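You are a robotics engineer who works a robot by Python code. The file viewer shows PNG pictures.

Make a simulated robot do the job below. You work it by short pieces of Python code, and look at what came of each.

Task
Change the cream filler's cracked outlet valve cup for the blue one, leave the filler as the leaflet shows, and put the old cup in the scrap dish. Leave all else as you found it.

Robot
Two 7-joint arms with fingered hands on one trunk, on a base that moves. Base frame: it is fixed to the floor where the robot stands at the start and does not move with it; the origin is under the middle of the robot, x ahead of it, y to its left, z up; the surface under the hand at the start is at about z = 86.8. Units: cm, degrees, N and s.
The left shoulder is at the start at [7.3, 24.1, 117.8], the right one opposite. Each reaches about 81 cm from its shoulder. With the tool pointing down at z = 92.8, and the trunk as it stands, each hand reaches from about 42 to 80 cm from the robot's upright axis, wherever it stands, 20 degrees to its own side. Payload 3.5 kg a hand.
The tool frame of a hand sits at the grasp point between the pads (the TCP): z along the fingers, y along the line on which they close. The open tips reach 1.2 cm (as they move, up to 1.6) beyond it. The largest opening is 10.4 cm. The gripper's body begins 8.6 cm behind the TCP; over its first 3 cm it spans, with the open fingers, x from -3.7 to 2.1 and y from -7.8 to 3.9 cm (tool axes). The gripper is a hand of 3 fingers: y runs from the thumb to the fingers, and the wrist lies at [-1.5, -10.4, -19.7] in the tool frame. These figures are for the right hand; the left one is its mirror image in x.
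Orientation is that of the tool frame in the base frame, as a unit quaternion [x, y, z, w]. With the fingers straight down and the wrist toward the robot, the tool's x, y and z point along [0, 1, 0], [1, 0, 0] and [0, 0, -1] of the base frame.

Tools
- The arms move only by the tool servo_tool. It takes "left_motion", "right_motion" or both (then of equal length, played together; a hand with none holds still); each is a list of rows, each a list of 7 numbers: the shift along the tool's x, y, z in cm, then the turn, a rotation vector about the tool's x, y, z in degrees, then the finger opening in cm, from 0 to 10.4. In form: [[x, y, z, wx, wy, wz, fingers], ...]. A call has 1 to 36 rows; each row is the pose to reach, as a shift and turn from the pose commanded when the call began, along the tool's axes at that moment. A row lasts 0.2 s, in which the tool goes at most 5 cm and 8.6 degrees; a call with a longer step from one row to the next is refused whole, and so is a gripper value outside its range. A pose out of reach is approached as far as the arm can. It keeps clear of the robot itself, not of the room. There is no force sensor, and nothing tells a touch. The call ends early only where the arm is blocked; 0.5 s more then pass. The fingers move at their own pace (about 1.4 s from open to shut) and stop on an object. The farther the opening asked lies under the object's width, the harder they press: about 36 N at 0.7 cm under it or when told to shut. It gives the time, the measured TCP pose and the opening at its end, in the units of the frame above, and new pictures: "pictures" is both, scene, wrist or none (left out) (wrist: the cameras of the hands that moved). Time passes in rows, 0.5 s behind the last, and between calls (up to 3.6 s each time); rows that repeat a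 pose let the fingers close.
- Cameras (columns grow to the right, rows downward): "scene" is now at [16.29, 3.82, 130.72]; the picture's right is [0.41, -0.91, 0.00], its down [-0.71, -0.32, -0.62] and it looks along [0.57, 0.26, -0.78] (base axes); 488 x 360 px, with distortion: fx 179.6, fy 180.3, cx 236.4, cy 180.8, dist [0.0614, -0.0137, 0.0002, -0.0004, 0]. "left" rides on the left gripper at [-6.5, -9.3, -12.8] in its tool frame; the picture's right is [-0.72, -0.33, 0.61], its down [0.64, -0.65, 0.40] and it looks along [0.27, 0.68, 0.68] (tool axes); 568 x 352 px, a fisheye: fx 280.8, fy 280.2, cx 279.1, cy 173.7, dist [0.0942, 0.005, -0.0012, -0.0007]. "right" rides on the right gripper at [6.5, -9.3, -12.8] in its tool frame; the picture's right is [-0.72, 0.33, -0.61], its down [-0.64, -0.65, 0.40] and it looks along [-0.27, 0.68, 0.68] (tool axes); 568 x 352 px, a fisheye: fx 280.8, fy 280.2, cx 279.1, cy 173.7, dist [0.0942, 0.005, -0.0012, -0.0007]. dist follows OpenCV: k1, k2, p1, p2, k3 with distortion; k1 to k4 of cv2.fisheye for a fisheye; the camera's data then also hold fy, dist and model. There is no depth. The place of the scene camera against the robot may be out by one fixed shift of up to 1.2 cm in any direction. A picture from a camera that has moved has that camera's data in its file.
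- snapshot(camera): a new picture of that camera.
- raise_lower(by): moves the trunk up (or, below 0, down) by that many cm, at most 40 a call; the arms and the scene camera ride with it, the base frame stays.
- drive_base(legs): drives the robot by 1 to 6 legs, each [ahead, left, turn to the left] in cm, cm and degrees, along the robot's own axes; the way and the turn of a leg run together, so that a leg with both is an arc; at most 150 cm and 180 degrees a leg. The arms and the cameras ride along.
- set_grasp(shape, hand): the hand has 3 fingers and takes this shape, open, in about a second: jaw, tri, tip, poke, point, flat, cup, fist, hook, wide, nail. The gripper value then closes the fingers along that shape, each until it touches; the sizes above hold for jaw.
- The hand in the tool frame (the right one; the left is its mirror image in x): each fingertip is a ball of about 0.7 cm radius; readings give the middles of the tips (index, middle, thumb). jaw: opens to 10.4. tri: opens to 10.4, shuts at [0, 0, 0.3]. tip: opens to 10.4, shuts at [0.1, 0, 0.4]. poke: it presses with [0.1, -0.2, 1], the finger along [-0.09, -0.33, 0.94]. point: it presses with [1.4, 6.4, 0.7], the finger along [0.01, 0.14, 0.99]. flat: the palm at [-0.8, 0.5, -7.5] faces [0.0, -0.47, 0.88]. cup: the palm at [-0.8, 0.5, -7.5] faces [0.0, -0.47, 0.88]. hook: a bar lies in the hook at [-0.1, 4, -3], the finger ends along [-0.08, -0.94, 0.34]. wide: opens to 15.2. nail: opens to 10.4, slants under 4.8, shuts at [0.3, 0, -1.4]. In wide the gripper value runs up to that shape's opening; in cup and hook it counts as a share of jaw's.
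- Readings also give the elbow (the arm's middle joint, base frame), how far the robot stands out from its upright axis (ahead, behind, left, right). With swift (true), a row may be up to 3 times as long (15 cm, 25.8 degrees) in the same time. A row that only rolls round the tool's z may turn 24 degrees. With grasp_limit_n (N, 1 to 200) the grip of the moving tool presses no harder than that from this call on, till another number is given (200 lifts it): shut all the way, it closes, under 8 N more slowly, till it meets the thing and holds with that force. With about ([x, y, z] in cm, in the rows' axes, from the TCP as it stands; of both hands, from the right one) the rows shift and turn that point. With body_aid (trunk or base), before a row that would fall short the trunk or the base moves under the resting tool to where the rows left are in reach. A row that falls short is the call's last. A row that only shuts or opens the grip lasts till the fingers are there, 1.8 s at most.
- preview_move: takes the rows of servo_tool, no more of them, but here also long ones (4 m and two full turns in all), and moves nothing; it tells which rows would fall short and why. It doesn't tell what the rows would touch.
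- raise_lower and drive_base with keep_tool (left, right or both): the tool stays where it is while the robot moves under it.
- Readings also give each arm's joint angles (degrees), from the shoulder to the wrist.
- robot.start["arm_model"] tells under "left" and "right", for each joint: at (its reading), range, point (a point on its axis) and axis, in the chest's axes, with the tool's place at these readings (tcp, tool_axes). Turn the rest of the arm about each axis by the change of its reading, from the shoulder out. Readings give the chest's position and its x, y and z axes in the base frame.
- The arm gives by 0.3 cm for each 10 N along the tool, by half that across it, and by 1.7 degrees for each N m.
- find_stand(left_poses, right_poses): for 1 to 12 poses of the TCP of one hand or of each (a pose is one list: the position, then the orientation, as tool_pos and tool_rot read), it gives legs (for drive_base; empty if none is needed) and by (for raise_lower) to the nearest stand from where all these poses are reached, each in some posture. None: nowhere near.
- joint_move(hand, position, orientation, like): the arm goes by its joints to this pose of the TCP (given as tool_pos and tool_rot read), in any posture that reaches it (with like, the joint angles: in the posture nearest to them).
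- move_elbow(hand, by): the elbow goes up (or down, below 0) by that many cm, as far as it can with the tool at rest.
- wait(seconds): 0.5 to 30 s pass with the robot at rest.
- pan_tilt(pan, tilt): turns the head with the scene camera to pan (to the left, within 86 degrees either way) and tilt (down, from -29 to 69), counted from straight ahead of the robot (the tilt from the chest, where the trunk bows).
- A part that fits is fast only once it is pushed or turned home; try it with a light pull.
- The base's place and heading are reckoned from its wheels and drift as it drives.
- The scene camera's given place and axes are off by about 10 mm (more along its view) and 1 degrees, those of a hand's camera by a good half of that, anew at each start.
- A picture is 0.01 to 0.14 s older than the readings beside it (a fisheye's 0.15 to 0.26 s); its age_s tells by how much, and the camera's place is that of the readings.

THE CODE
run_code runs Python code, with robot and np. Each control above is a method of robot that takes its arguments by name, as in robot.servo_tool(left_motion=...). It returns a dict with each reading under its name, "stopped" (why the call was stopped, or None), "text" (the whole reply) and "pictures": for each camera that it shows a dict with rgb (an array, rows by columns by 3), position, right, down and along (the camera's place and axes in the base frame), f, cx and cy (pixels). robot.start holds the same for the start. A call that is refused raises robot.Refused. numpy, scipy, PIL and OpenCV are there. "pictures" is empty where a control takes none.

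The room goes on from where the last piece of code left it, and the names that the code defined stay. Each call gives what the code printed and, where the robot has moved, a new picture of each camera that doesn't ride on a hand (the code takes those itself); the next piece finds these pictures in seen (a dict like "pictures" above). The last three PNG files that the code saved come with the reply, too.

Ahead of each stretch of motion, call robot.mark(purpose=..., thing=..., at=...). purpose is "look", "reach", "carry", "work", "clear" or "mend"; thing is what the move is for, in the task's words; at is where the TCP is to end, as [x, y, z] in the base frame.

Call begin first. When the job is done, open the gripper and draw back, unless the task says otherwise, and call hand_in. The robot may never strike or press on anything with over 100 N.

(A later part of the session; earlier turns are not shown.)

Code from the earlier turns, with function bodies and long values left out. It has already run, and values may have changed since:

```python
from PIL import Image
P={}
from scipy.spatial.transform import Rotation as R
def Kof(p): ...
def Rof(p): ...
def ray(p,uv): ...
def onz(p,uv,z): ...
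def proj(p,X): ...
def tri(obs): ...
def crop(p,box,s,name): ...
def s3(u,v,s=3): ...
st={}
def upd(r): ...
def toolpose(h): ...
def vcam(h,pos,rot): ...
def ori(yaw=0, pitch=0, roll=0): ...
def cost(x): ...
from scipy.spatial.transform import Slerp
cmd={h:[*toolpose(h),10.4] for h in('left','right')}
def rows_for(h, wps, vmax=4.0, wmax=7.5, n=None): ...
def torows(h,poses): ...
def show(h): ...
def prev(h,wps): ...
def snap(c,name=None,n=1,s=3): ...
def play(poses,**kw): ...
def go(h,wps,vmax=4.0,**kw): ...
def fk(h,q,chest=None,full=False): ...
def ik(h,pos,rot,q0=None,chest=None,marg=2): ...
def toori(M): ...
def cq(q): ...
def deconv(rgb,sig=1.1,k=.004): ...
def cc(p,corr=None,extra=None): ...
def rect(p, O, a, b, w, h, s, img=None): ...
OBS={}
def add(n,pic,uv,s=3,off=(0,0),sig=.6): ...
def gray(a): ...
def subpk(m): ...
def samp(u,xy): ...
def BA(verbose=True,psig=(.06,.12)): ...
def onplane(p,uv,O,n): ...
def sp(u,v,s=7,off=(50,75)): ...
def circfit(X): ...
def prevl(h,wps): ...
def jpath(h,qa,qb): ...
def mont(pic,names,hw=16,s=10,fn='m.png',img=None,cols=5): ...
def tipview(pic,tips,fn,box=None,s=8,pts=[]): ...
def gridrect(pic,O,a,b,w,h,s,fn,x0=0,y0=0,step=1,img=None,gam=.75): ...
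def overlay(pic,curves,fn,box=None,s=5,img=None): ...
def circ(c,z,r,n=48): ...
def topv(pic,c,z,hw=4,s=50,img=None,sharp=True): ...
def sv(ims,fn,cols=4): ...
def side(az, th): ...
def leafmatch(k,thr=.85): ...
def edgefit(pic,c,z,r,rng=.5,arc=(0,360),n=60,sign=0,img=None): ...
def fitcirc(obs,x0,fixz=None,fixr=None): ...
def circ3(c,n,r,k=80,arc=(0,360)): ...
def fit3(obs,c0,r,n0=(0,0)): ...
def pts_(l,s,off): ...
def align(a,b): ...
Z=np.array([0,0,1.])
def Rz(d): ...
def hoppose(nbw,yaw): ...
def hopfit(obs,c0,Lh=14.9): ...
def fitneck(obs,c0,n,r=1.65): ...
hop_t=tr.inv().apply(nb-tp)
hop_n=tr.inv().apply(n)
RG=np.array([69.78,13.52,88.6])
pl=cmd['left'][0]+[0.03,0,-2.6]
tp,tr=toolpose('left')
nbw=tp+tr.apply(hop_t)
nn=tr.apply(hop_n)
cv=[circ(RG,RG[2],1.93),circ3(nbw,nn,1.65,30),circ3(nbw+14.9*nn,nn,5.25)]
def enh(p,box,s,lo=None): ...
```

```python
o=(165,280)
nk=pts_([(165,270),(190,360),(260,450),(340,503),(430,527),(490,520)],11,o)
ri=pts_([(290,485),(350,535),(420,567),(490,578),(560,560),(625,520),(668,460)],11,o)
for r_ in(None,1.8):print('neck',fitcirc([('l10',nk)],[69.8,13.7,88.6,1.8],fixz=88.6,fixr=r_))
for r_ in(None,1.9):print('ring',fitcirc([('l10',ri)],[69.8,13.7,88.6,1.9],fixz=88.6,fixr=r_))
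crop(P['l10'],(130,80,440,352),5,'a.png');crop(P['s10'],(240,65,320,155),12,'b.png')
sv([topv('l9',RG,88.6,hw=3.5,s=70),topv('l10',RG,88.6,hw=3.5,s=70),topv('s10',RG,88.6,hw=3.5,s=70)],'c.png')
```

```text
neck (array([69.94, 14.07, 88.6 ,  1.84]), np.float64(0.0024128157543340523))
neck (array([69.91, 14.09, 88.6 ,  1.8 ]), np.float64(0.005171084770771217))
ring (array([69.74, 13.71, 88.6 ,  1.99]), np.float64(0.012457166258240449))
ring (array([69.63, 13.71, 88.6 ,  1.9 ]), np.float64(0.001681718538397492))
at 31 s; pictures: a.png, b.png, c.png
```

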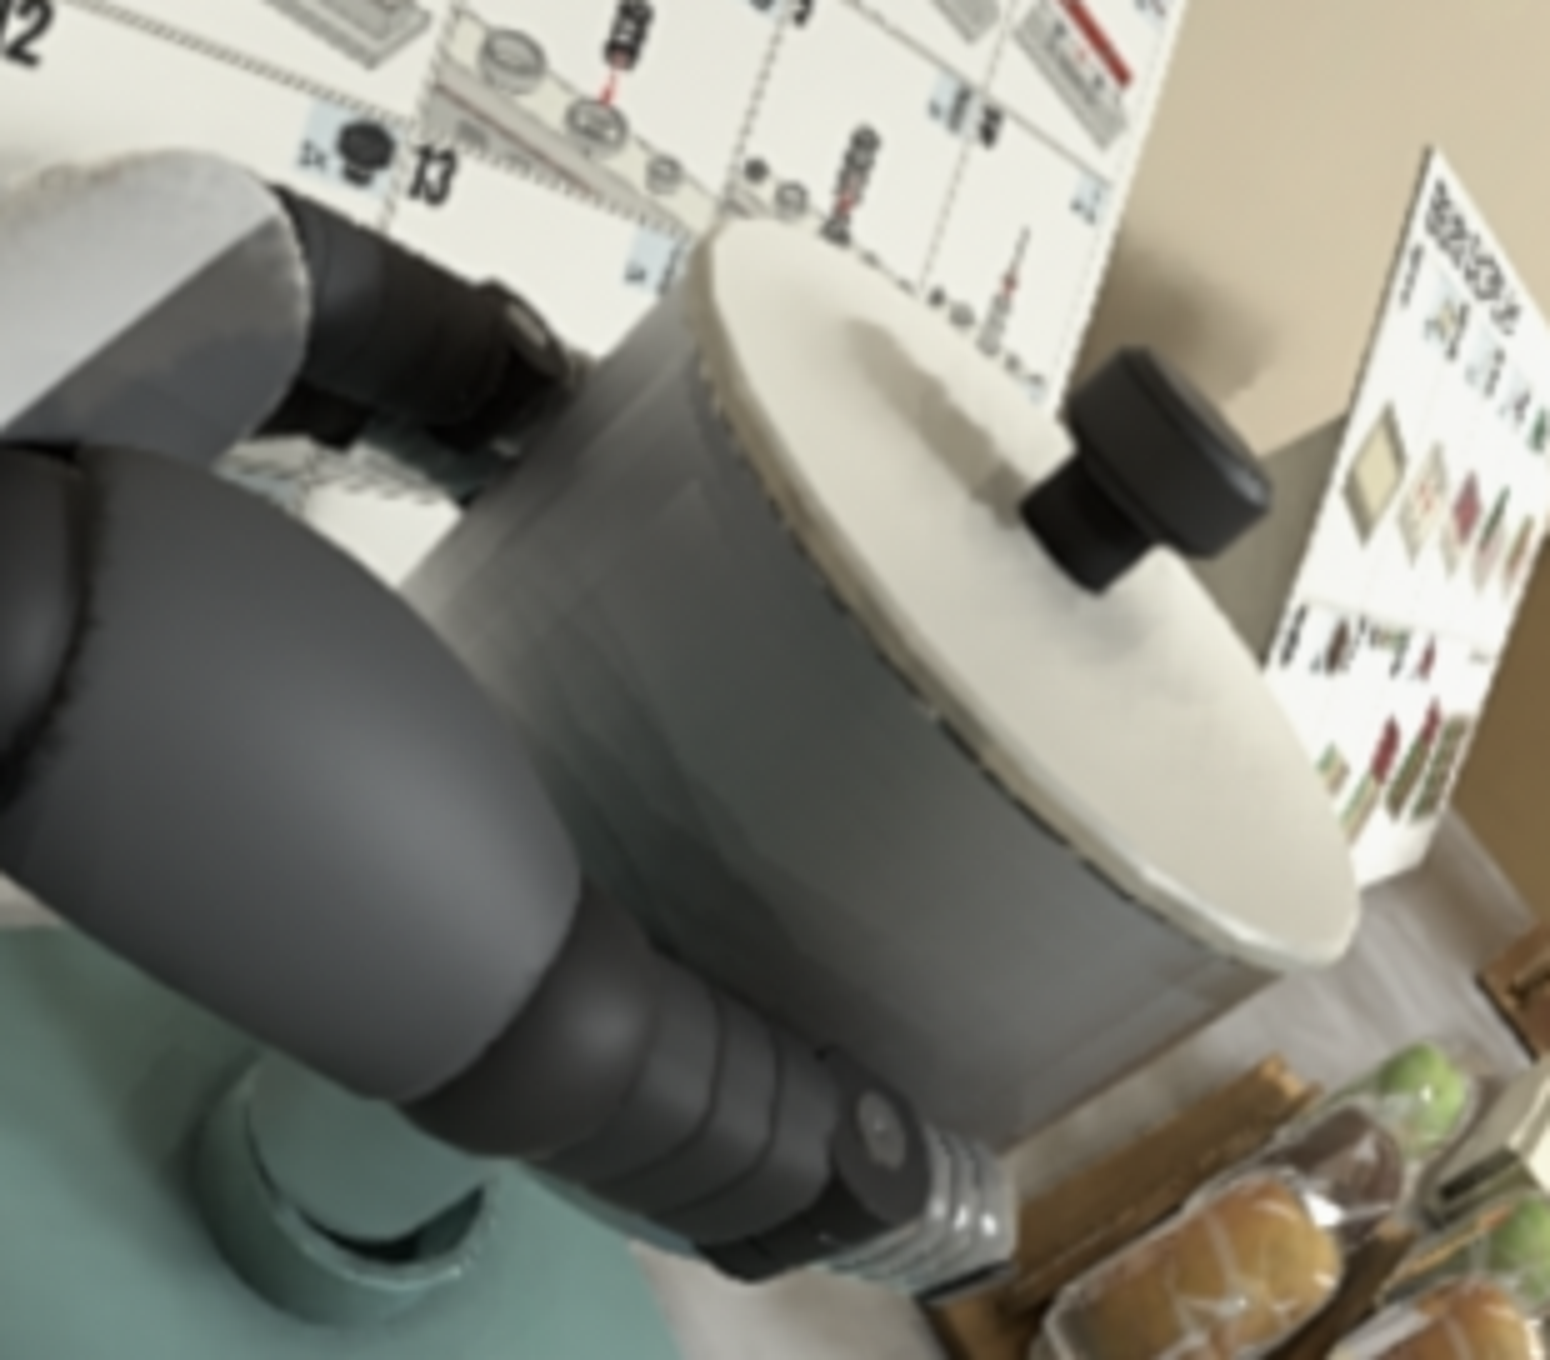

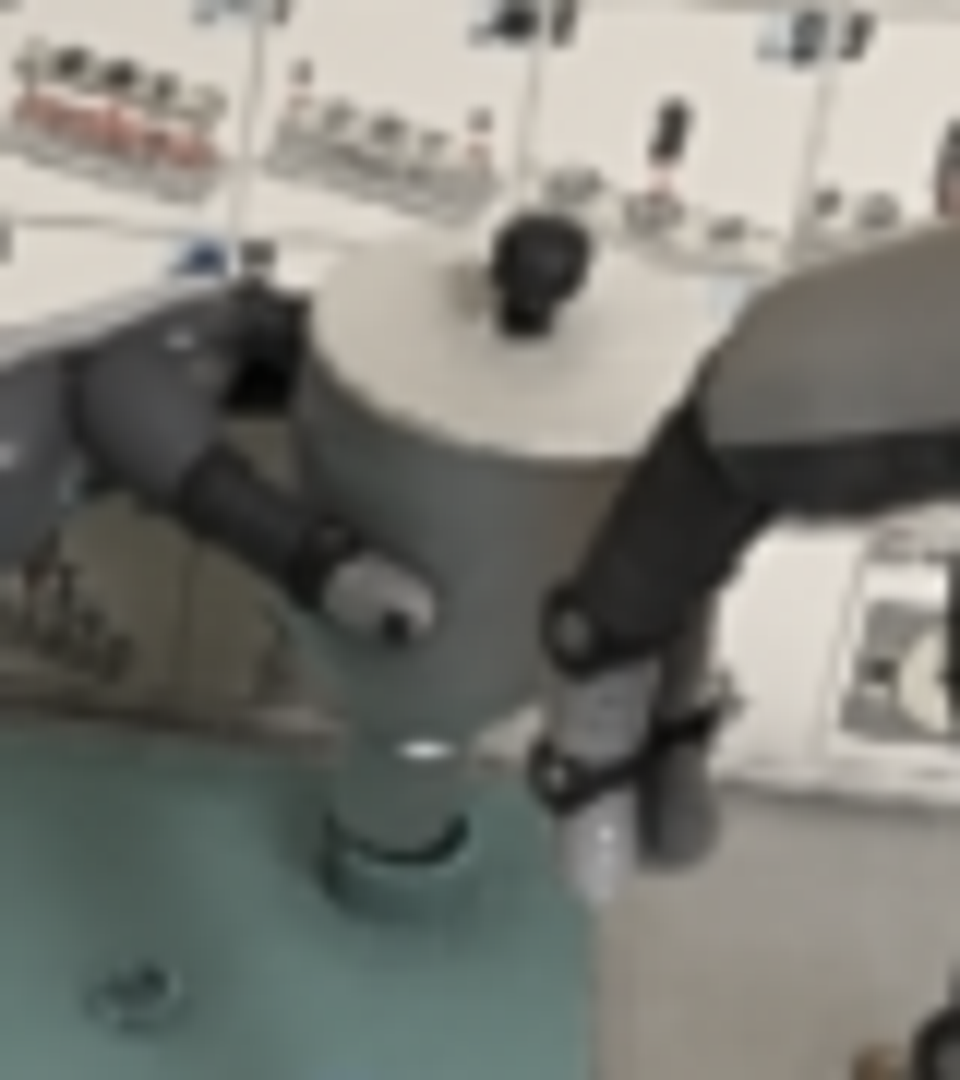

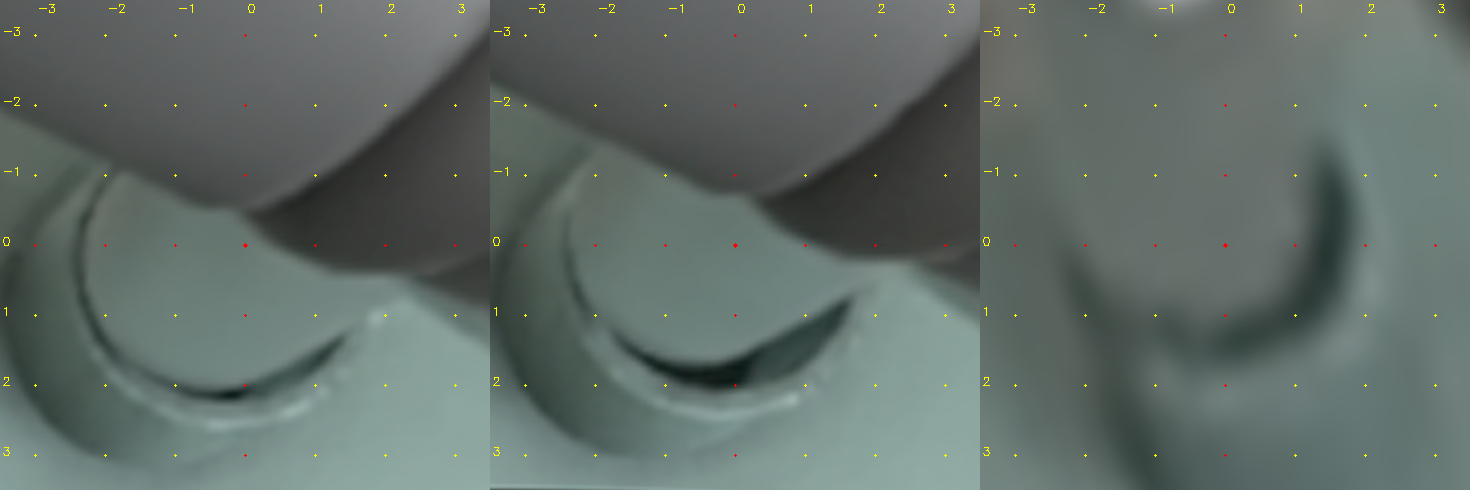

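```python
o=(130,80)
a=pts_([(715,245),(745,220),(810,238),(920,305),(1030,395),(1250,640),(1320,760),(1355,870),(1352,920),(718,330),(770,460),(860,610),(970,750),(1090,860),(1200,925),(1300,950)],5,o)
c,n=hopfit([('l10',a,0,5.25),('l10',nk,-14.9,1.8)],[70,13,103.4])
tp,tr=toolpose('left')
nb=np.array([69.91,14.09,88.6])
hop_t=tr.inv().apply(nb-tp);hop_n=tr.inv().apply(n);print(hop_t,hop_n)
Rhl=align(cmd['left'][1].apply(hop_n),Z)*cmd['left'][1];print((Rhl*cmd['left'][1].inv()).as_rotvec(degrees=True))
RG=np.array([69.68,13.71,88.6])
p2,r2=hoppose([RG[0],RG[1],89.0],0);print(p2,cmd['left'][0])
```

```text
lid [ 69.7   13.25 103.05] lean [-1.45 -2.14] neck [70.08 13.81 88.16] 0.08243435551160658
[9.64 0.1  1.53] [-0.99 -0.05 -0.11]
[-2.34  0.6  -0.  ]
[70.08 14.21 98.74] [70.04 14.22 97.64]
at 31 s; pictures: none, as the robot has not moved
```

```python
n=c-nb;n/=np.linalg.norm(n);hop_n=tr.inv().apply(n)
Rhl=align(cmd['left'][1].apply(hop_n),Z)*cmd['left'][1]
p2,r2=hoppose([RG[0],RG[1],89.3],0);print(p2)
go('left',[(cmd['left'][0]+[0,0,1.3],None,None,.7),(p2,r2,None,.3)])
snap('left','l11',n=8,s=0);snap('scene','s11',n=10,s=0)
sv([topv('l11',RG,88.6,hw=3.5,s=90),topv('s11',RG,88.6,hw=3.5,s=90)],'c.png')
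crop(P['l11'],(130,80,440,352),5,'a.png')
```

```text
[69.97 14.4  99.03]
left pos [70.03 14.56 99.12] err [0.06 0.16 0.09] rerr [ 0.31  0.07 -0.22] open 9.24 J [65.0, 27.9, -47.9, 47.3, 138.3, -42.2, -0.6]
at 32 s; pictures: scene, c.png, a.png
```

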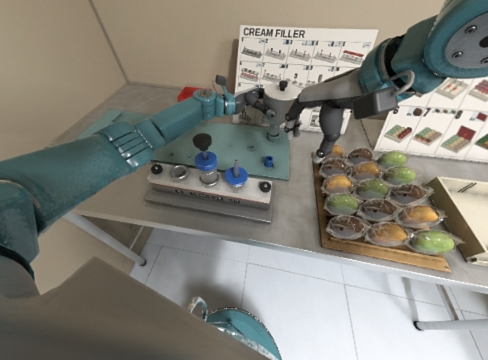

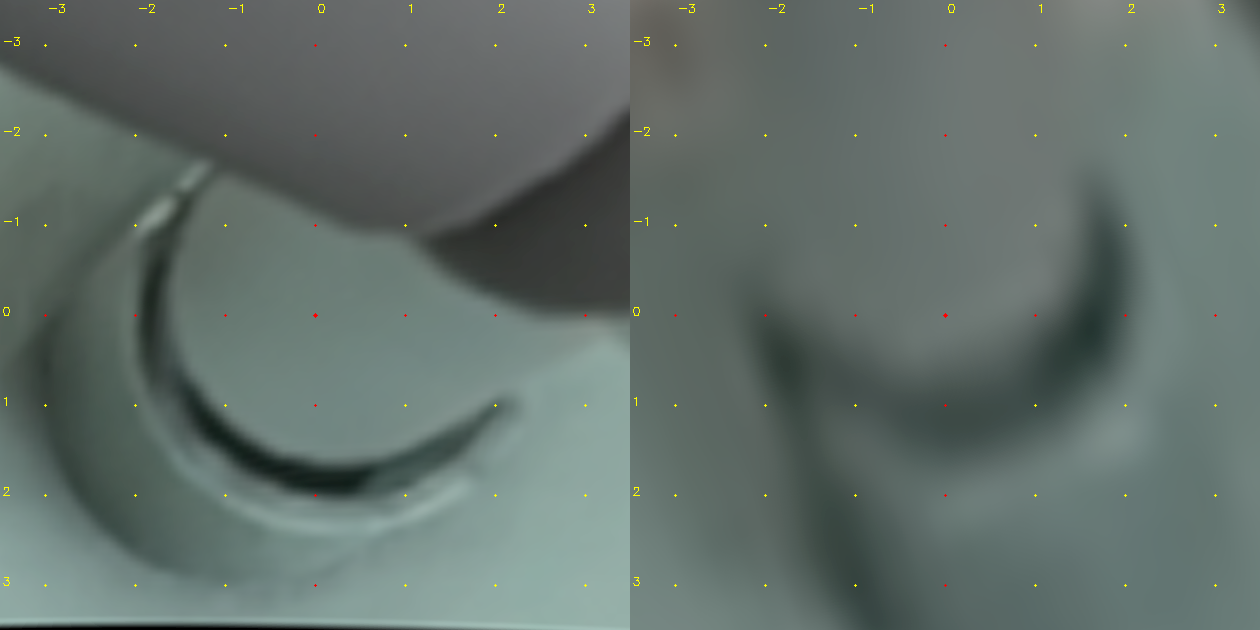

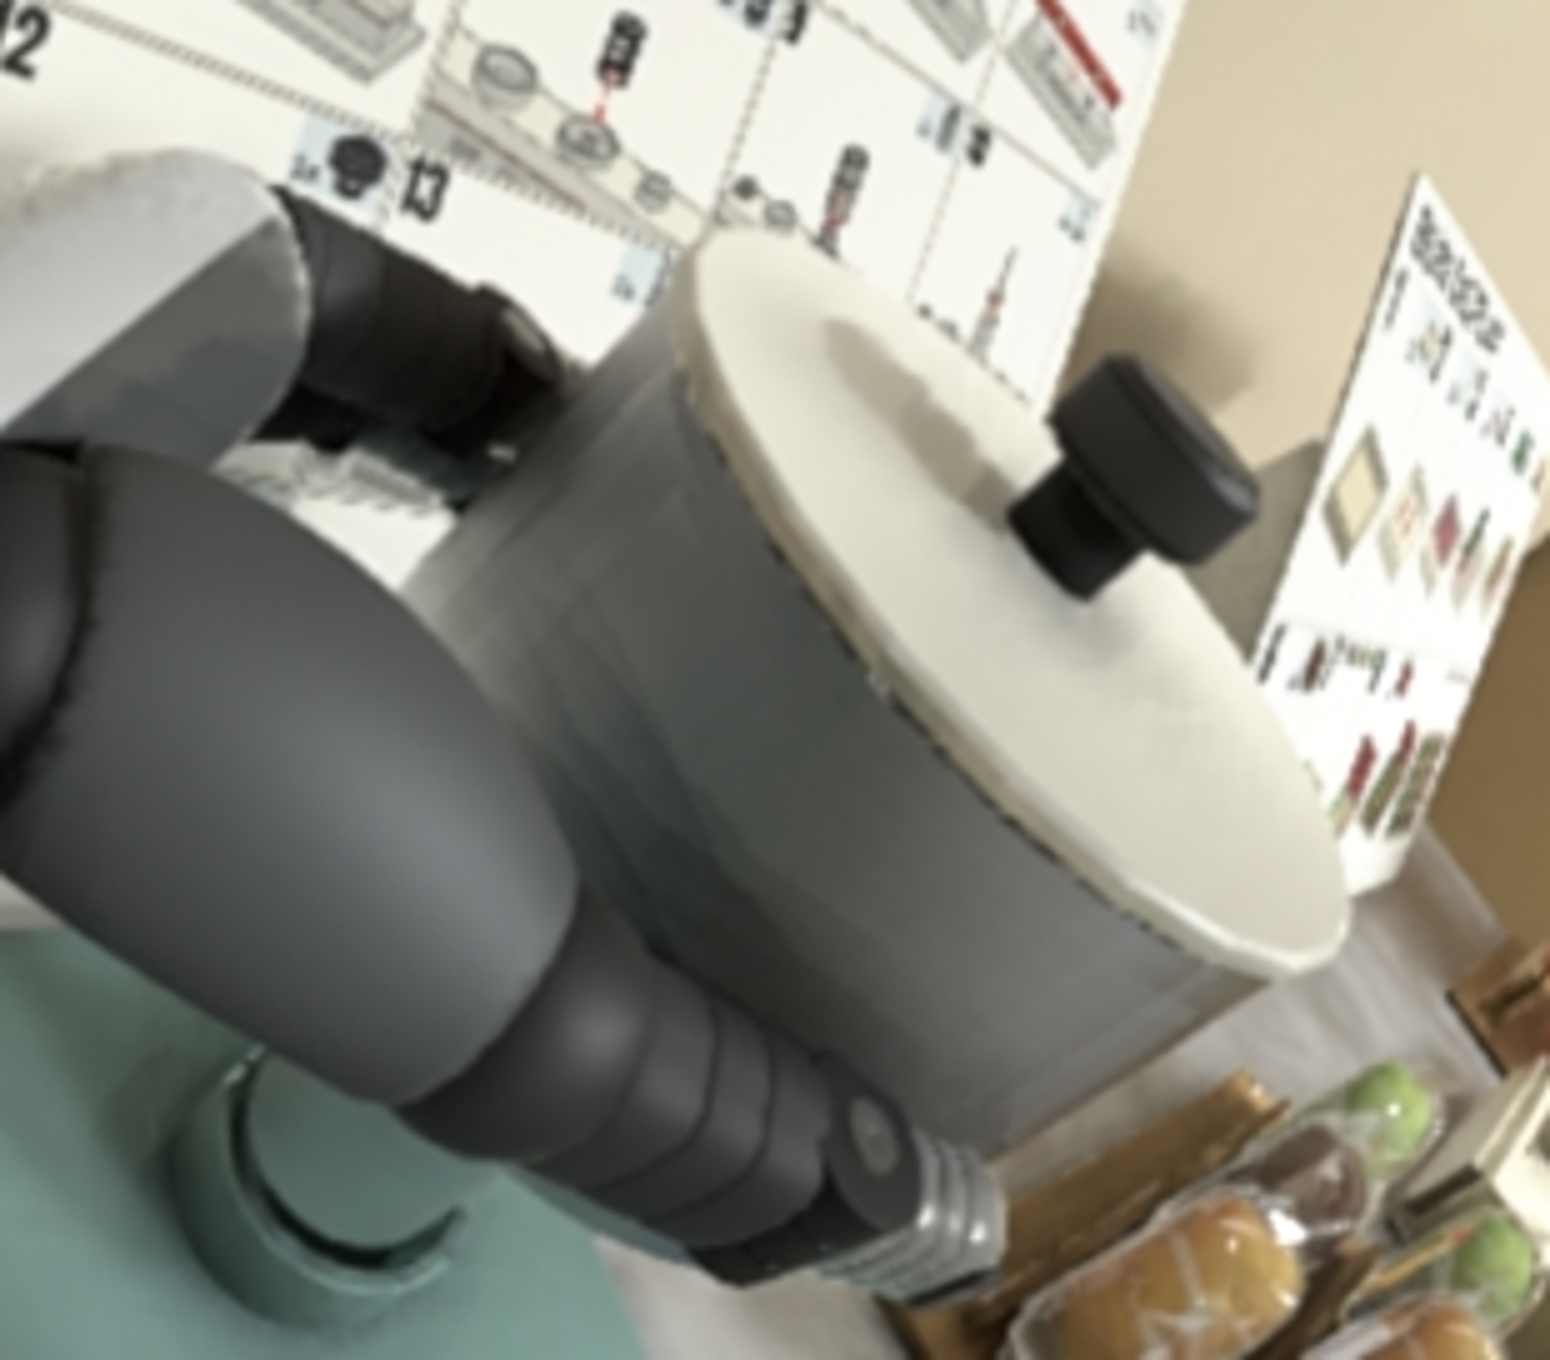

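```python
p3=cmd['left'][0]+[-.05,-.27,0]
go('left',[(p3,None,None,.15),(p3+[0,0,-1.15],None,None,.25)])
snap('left','l12',n=6,s=0);snap('scene','s12',n=8,s=0)
sv([topv('l12',RG,88.6,hw=3.5,s=90),topv('s12',RG,88.6,hw=3.5,s=90)],'c.png')
```

```text
left pos [69.93 14.13 97.88] err [ 0.01 -0.   -0.  ] rerr [ 0.2   0.07 -0.11] open 9.24 J [64.2, 26.6, -46.9, 45.3, 138.3, -43.0, -2.7]
at 33 s; pictures: scene, c.png
```

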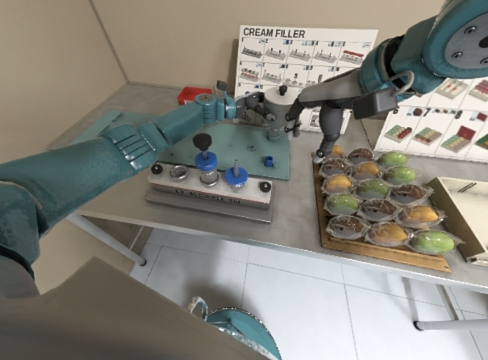

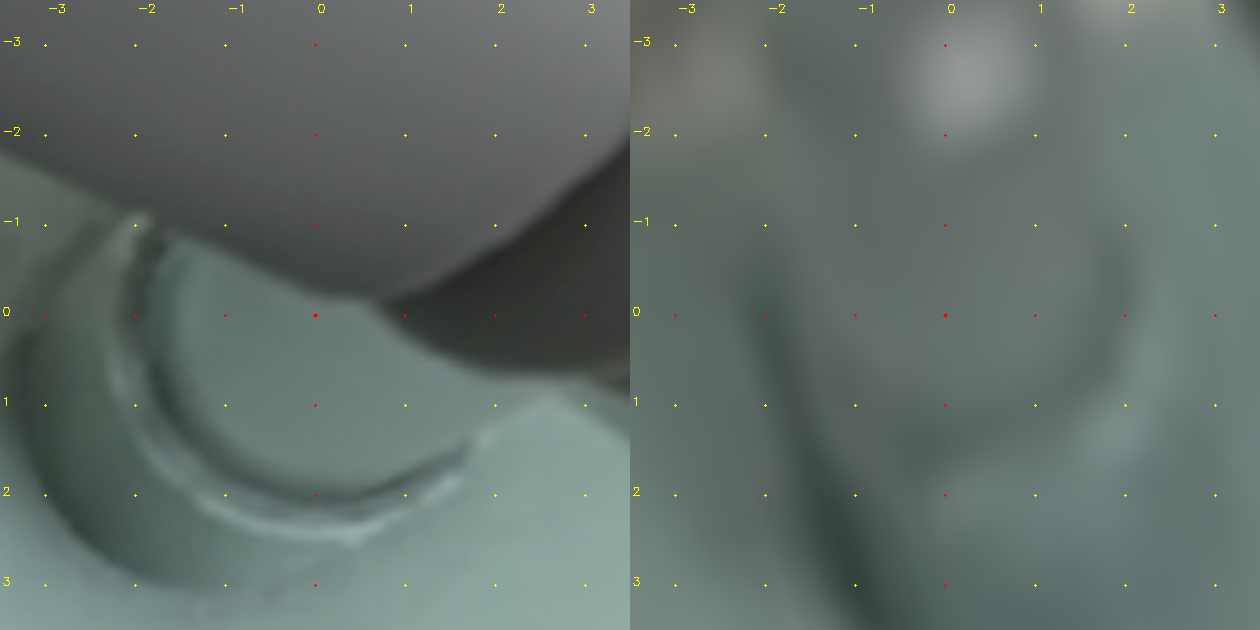

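```python
robot.mark(purpose='carry',thing='hopper, into its ring on the mat',at=(p3+[0,0,-2.5]).tolist())
go('left',[(p3+[0,0,-2.55],None,None,.35)]);print(st['left_elbow'])
snap('left','l13',n=4,s=0);crop(P['l13'],(130,80,440,352),4,'a.png')
```

```text
left pos [70.01 14.2  96.76] err [0.09 0.07 0.28] rerr [ 0.03 -0.1  -0.17] open 9.23 J [63.8, 24.6, -45.5, 41.5, 138.6, -44.8, -5.8]
[32.02, 34.71, 102.52]
at 35 s; pictures: scene, a.png
```

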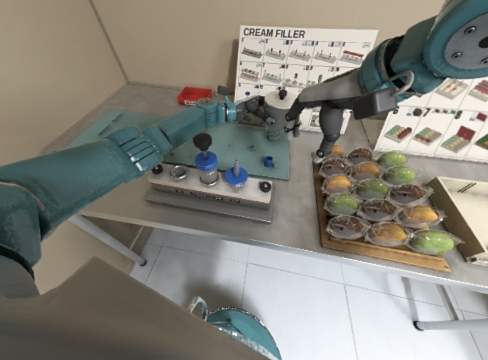

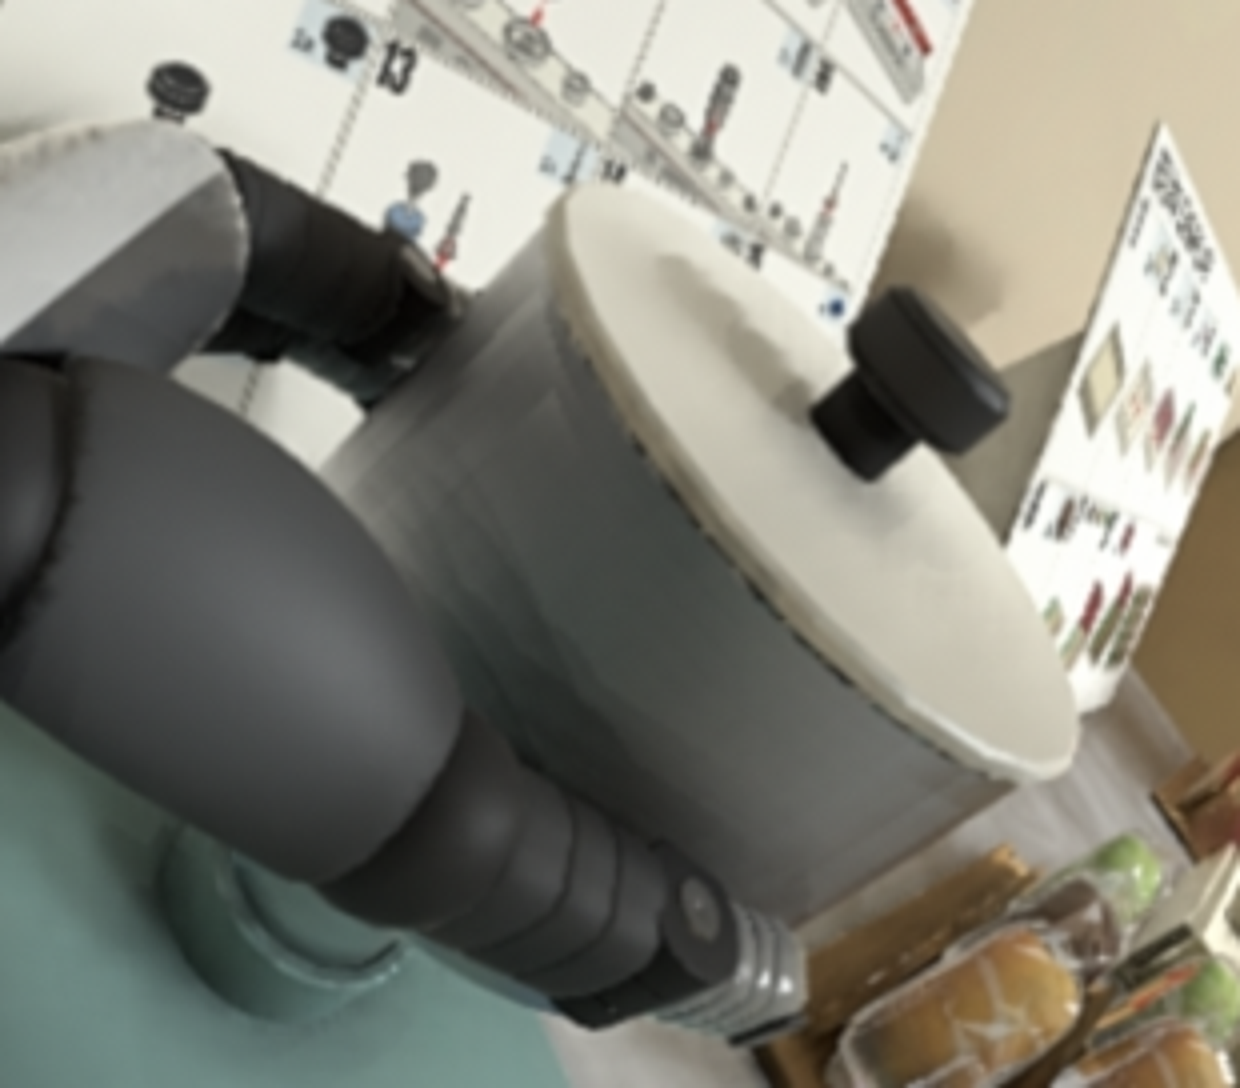

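```python
HOP_PLACE=(cmd['left'][0]+[0,0,.3],cmd['left'][1])
zt=cmd['left'][1].as_matrix()[:,2]
robot.mark(purpose='clear',thing='hopper',at=(HOP_PLACE[0]-zt*9+[0,0,2]).tolist())
go('left',[(HOP_PLACE[0],None,None),(None,None,15.2)])
go('left',[(HOP_PLACE[0]-zt*8.5+[0,0,1.5],None,None,2.2)]);print(st['left_elbow'])
snap('left','l14',n=6)
Rn=ori(-75)
prev('left',[([58,36,108],side(-85,45),None),([42,39,103],Rn,None),([36,35.7,97],ori(-160),None)])
```

```text
left pos [70.09 14.12 96.83] err [ 0.17 -0.01  0.05] rerr [ 0.2   0.07 -0.11] open 15.17 J [63.8, 24.9, -45.6, 42.1, 138.4, -44.5, -5.2]
left pos [69.81 22.38 99.09] err [ 0.06 -0.22  0.07] rerr [ 0.2   0.07 -0.11] open 15.17 J [67.7, 29.6, -42.0, 33.3, 138.0, -56.8, -5.7]
[31.69, 37.46, 104.89]
every row is in reach
left fingertips at the last pose, as now bent (base frame): [[28.1, 33.4, 98.4], [28.7, 31.8, 98.3], [44.0, 38.6, 98.6]]
at 38 s; pictures: scene, l14.png
```

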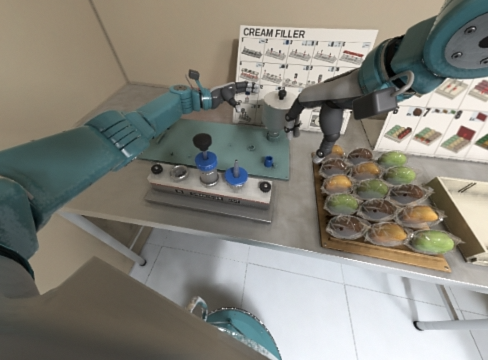

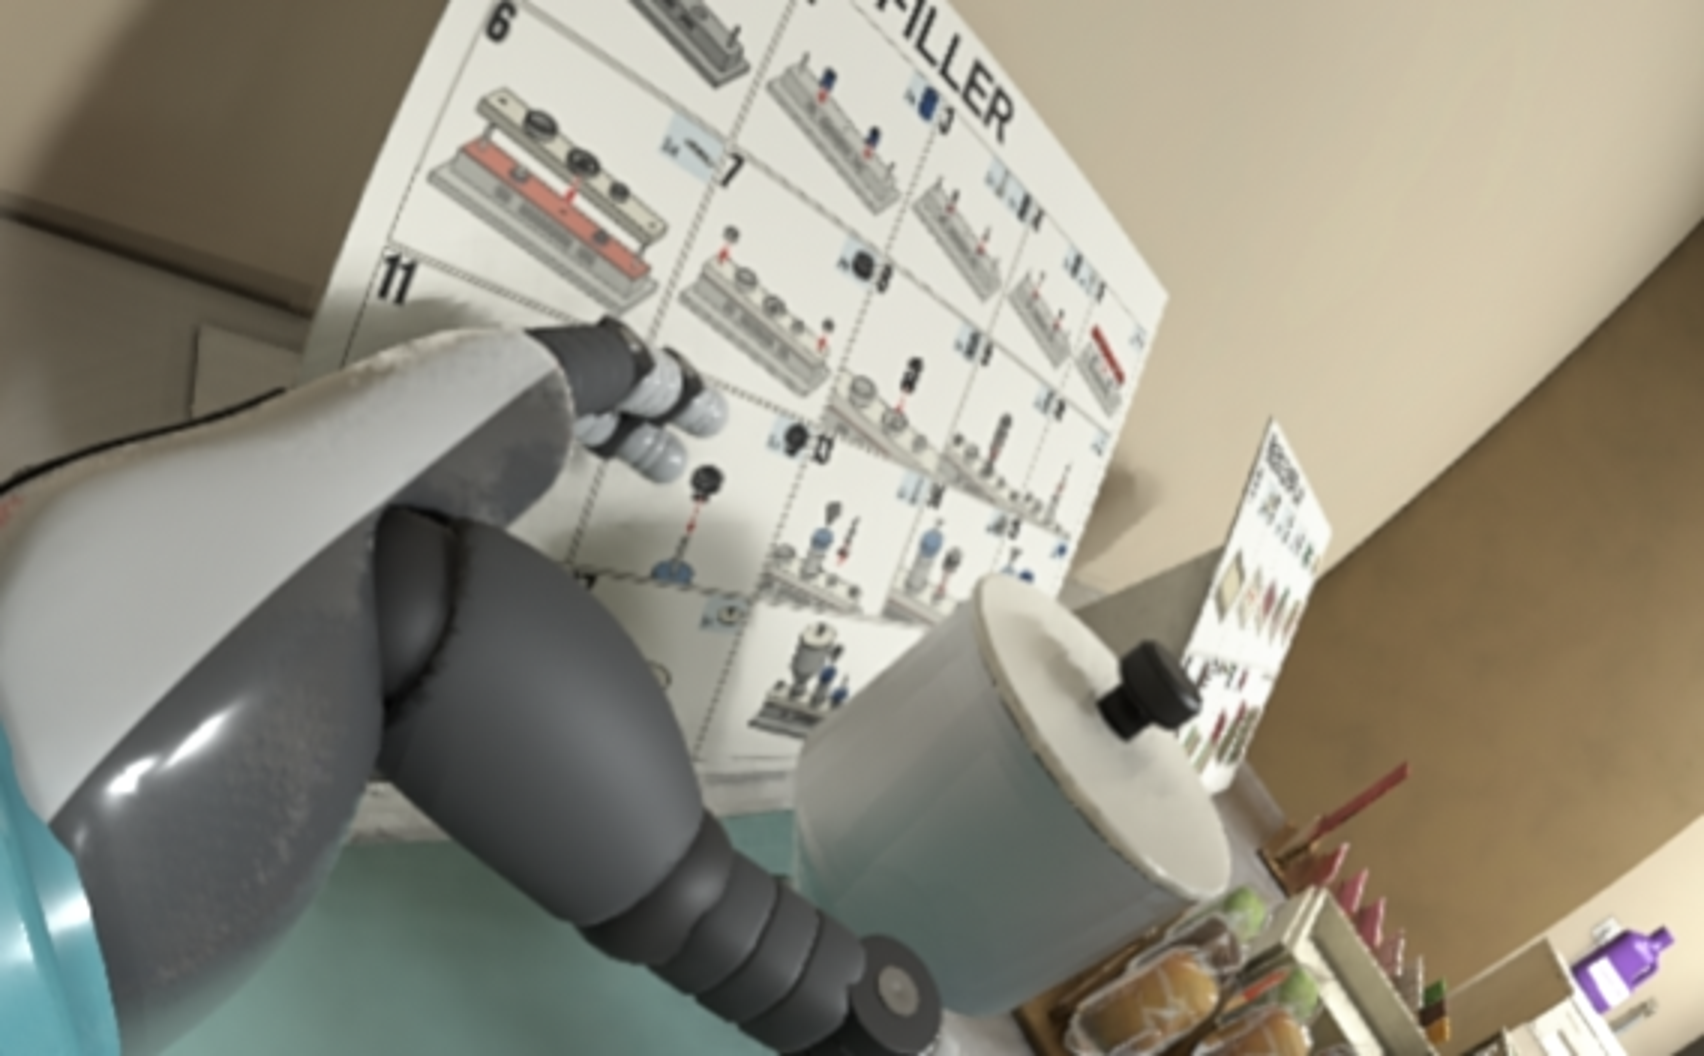

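```python
robot.mark(purpose='reach',thing='the two thumb nuts of the cover',at=[36,35.7,92.9])
r=upd(robot.set_grasp(shape='jaw',hand='left'));cmd['left'][2]=10.4
def resample(poses,n,start):
    # stretch a list of poses to n rows
    if len(poses)>=n: return poses
    ps=[start]+poses;t=np.linspace(0,len(poses),n+1)[1:];k=np.arange(len(ps))
    sl=Slerp(k,R.concatenate([p[1] for p in ps]))(t);Pp=np.array([p[0] for p in ps]);G=np.array([p[2] for p in ps],float)
    return [(np.array([np.interp(x,k,Pp[:,j]) for j in range(3)]),sl[i],float(np.interp(x,k,G))) for i,x in enumerate(t)]
def go2(L,Rw,vmax=4.0,**kw):
    a=rows_for('left',L,vmax);b=rows_for('right',Rw,vmax);n=max(len(a),len(b))
    return play({'left':resample(a,n,tuple(cmd['left'])),'right':resample(b,n,tuple(cmd['right']))},**kw)
go2([([58,35,106],side(-105,45),7),([40,38.5,101],ori(-60),5.5)],[([43,7.3,99.5],ori(15),5.5)]);print(st['left_elbow'],st['right_elbow'])
snap('left','l15',n=6);snap('right','r15',n=10);snap('scene','s15',n=6,s=0)
```

```text
left pos [ 40.25  38.36 101.02] err [ 0.25 -0.14  0.02] rerr [ 0.23 -0.41 -0.2 ] open 5.54 J [62.3, 93.1, -48.5, 110.9, 119.0, -66.7, -46.1]
right pos [42.93  7.31 99.39] err [-0.07  0.01 -0.11] rerr [-0.09  0.07  0.11] open 5.6 J [92.5, 5.5, -81.1, 111.2, 49.8, -97.9, 83.8]
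[8.92, 54.5, 118.59] [37.78, -24.27, 114.58]
at 42 s; pictures: scene, l15.png, r15.png
```

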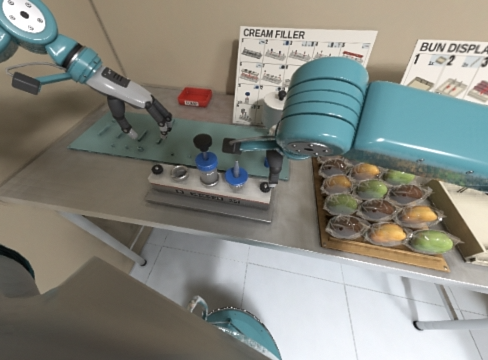

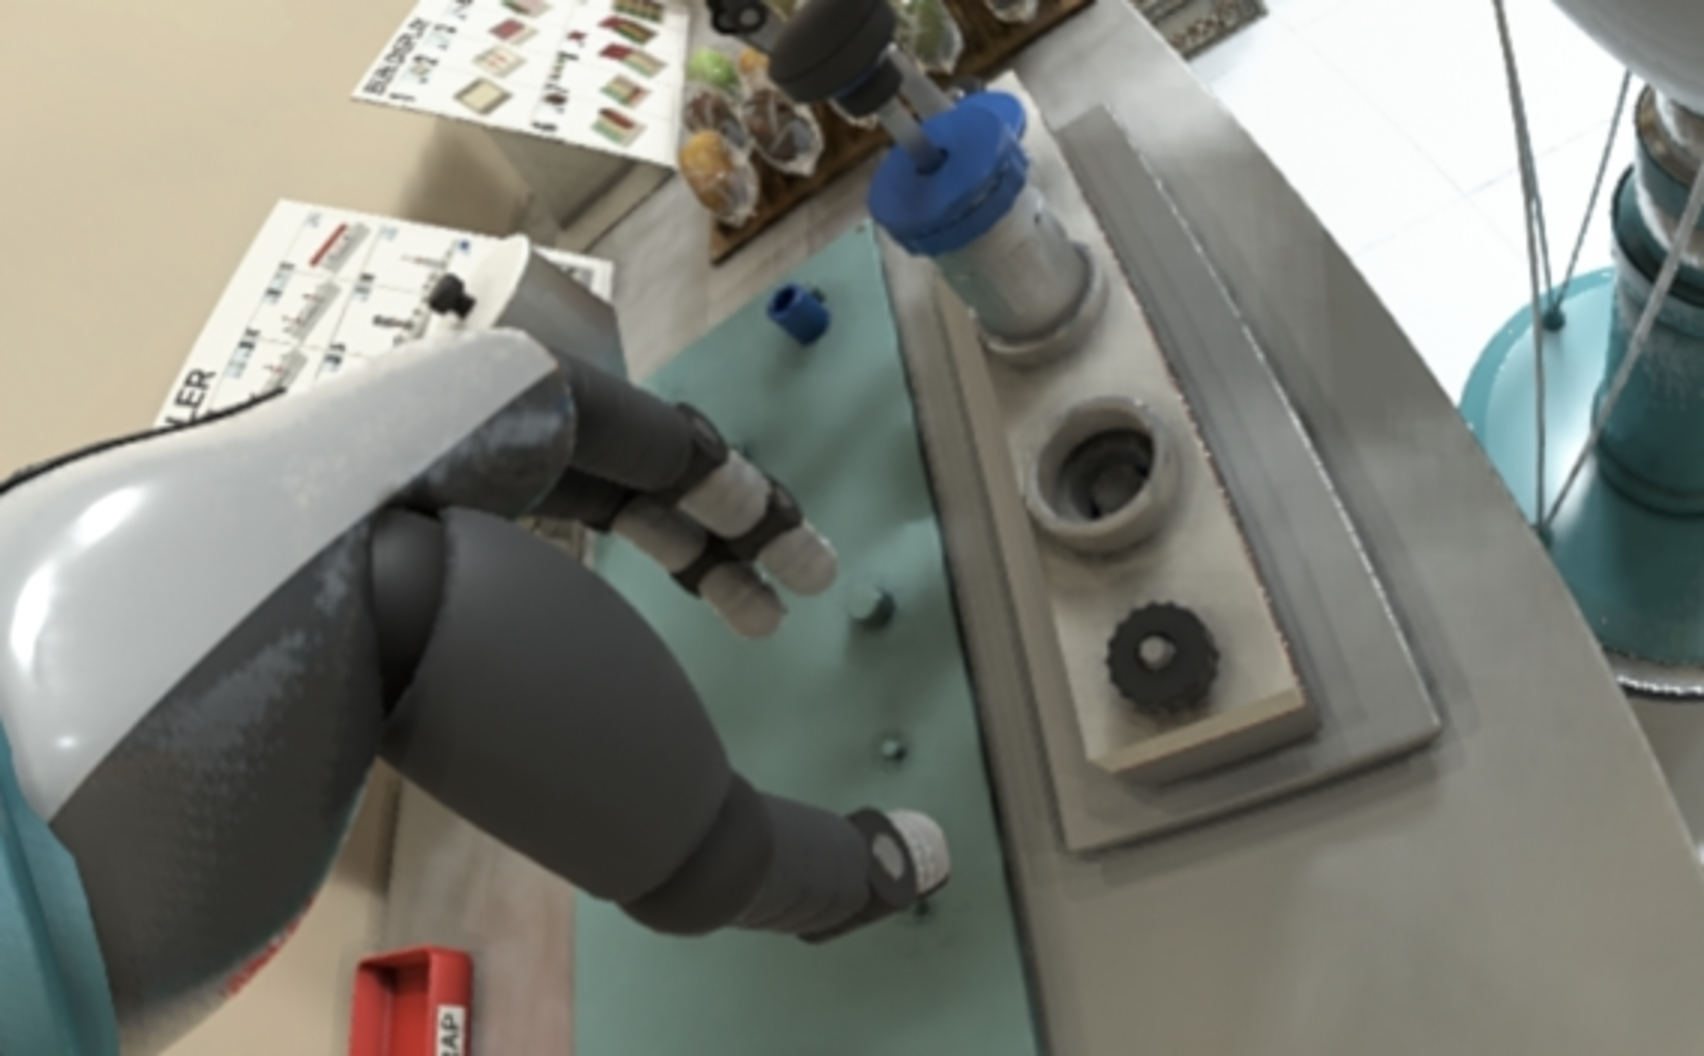

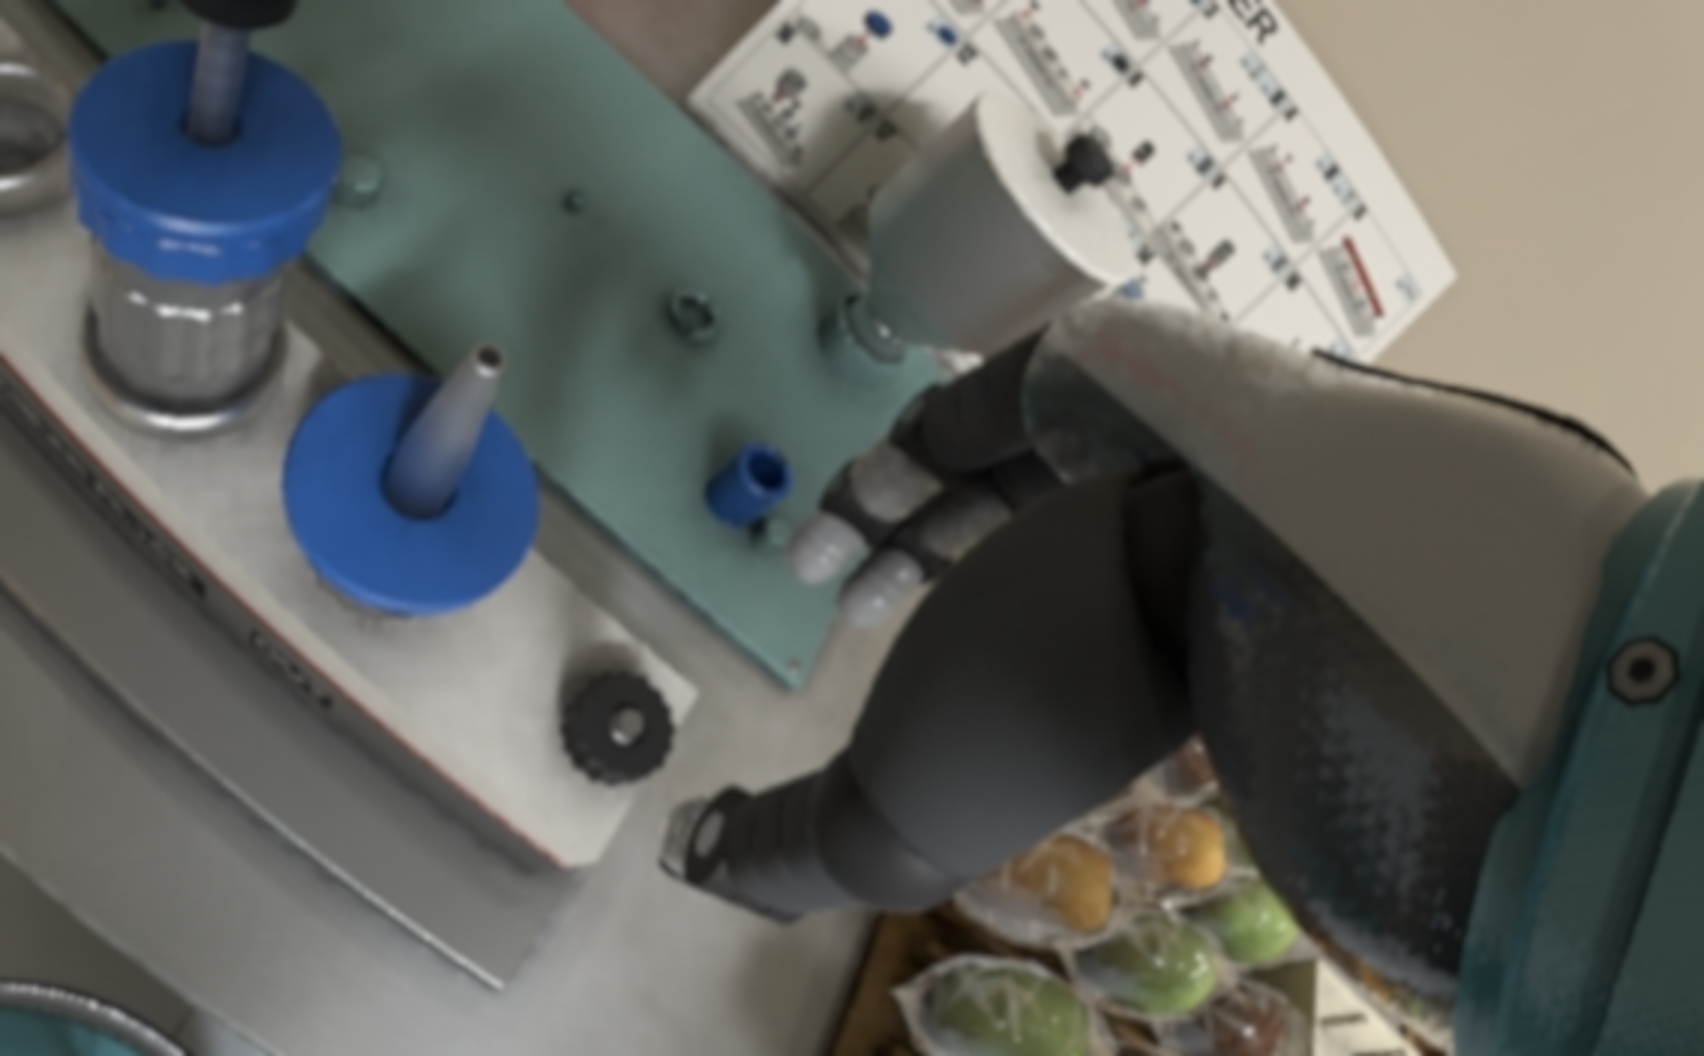

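```python
leafmatch('r15');leafmatch('s15')
for n_,uv in dict(studR=(630,718),baseNR=(499,985),plFR=(699,692),matNR=(795,688),matstudNR=(792,665),cuptop=(766,468),smallring=(694,313),pinR=(575,198),noztip=(487,357),leafBLc=(689,100),peg3=(363,174)).items(): add(n_,'r15',uv)
for n_,uv in dict(studL=(1154,648),baseNL=(1439,722),baseNR=(1102,104),matstudNR=(864,229),cuptop=(787,297),pinL=(889,745),peg3=(864,601),plFL=(1088,760),plNLt=(1297,688),plNLb=(1308,703),leafTR=(280,200)).items(): add(n_,'l15',uv)
add('leafTR','r15',(1457,275));add('leafTR','r0',(1125,105));add('leafTR','r1',(1047,102));add('leafTR','l1',(1172,112));add('leafTR','l2',(1111,162));add('leafTR','l6',(1135,259));add('leafTR','r2',(1066,22))
add('plNLb','l0',(405,1488),6,(330,0));OBS.pop('plNL')
add('plNRb','r15',(566,868));add('plNRb','r3',(361,723));add('plNRb','r0',(188,863));add('plNRb','r6',(365,721))
add('peg3','r6',(560,262));OBS['peg3'].pop('r3')
add('plFR','r6',(539,665))
OBS.pop('plNR');OBS.pop('dishFR');OBS.pop('dishBR');OBS['matFR'].pop('r0')
EXTRA=[lambda X:np.array([X['matNR'][2]-X['matFR'][2],X['matstudNR'][2]-X['matstudFR'][2],X['baseNR'][2]-X['baseNL'][2],X['plFL'][2]-X['plFR'][2],X['plNLb'][2]-X['plNRb'][2],X['studL'][2]-X['studR'][2]])/.04]
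BA(psig=(.07,.22))
mont('l15',['studL','plFL','plNLb','baseNL','pinL','peg3','cuptop'],fn='a.png',cols=4,hw=22);mont('r15',['studR','plFR','plNRb','baseNR','noztip','smallring','cuptop','pinR'],fn='b.png',cols=4,hw=22,img=deconv(P['r15']['rgb'],1,.006))
```

```text
r15 11 leaflet matches
s15 7 leaflet matches
cost 129.1097432135474 749
{'scene': array([-0.17,  1.53,  0.43, -0.22,  0.13, -0.16]), 'left': array([ 0.21, -0.15, -0.  , -0.13, -0.06,  0.48]), 'right': array([ 0.63,  0.3 ,  0.31, -0.03,  0.55, -0.19])} [0.19 0.19 0.19 0.2  0.19 0.16 0.08 0.08 0.14 0.14 0.14 0.16 0.08 0.1  0.13 0.16 0.14 0.14]
l0 rms 1.32 [ 0.02  0.01 -0.    0.07  0.21  0.19] [('plFL', [1.6, -4.6])]
l1 rms 0.27 [ 0.    0.    0.07 -0.4  -0.39  1.03] []
l15 rms 0.75 [-0.04 -0.01  0.   -0.06 -0.22 -0.97] [('baseNR', [0.3, -1.6])]
l2 rms 0.13 [-0.05  0.04 -0.08  0.1   0.07  0.05] []
l6 rms 0.26 [ 0.    0.04 -0.07 -0.01  0.15 -0.17] []
l7 rms 0.22 [ 0.07 -0.09  0.08  0.26  0.16 -0.  ] []
r0 rms 0.28 [-0.02 -0.02 -0.02  0.02  0.01  0.1 ] []
r1 rms 0.28 [-0.07 -0.04  0.08 -0.05 -0.02  0.03] []
r15 rms 0.32 [ 0.08  0.07 -0.07  0.16 -0.12 -0.11] []
r2 rms 0.21 [ 0.04  0.02 -0.1   0.06  0.11 -0.57] []
r3 rms 0.45 [-0.01 -0.01  0.05 -0.07  0.2   0.22] [('baseNL', [-0.9, 1.6])]
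r6 rms 0.36 [ 0.01 -0.02  0.06 -0.12 -0.05  0.29] []
s0 rms 0.06 [ 0.   -0.    0.01 -0.01  0.01 -0.01] []
s1 rms 0.22 [-0.    0.01 -0.    0.   -0.01  0.01] []
s15 rms 0.05 [ 0.   -0.    0.   -0.01  0.02 -0.05] []
s6 rms 0.11 [-0.   -0.   -0.   -0.01 -0.01  0.03] []
matstudFR [75.87  9.58 86.36] [0.15 0.11 0.17]
matstudNR [53.74  4.19 86.36] [0.12 0.09 0.17]
bigring [69.92 13.65 88.3 ] [0.13 0.1  0.16]
smallring [61.4  18.79 86.88] [0.14 0.11 0.18]
cuptop [56.43 11.04 89.38] [0.12 0.09 0.15]
pegR [56.99  8.87 86.54] [0.3  0.14 0.48]
pinR [59.69 26.18 86.86] [0.16 0.12 0.17]
studR [42.56  7.95 93.86] [0.1  0.08 0.12]
plFR [45.6   6.99 92.5 ] [0.11 0.08 0.17]
baseNR [37.39  4.03 87.01] [0.1  0.09 0.14]
baseNL [29.68 37.27 87.03] [0.13 0.1  0.14]
matNR [53.12  3.42 86.5 ] [0.14 0.09 0.2 ]
matFR [76.63  8.98 86.5 ] [0.16 0.11 0.2 ]
lidknob [ 37.69  29.83 108.77] [0.17 0.14 0.15]
sockL [45.12 52.96 87.37] [0.44 0.48 0.6 ]
pegL [47.57 41.92 86.75] [0.15 0.12 0.17]
pinL [48.86 35.96 87.07] [0.13 0.1  0.15]
noztip [ 40.96  15.09 100.71] [0.1  0.09 0.15]
baseFR [49.3   6.73 86.24] [0.23 0.13 0.6 ]
peg3 [50.55 29.58 87.4 ] [0.13 0.1  0.15]
leafTL [ 87.99  35.05 112.23] [0.24 0.14 0.15]
leafBLc [73.19 31.37 86.11] [0.22 0.18 0.22]
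leafBRc [83.05 -9.51 86.33] [0.31 0.17 0.3 ]
plFL [38.45 38.39 92.51] [0.14 0.1  0.17]
studL [36.12 35.89 93.85] [0.12 0.08 0.12]
plNLb [32.98 36.92 90.29] [0.12 0.09 0.17]
leafTR [ 97.67  -5.93 112.49] [0.31 0.16 0.15]
plNRb [40.17  5.8  90.29] [0.1  0.08 0.17]
at 42 s; pictures: a.png, b.png
```

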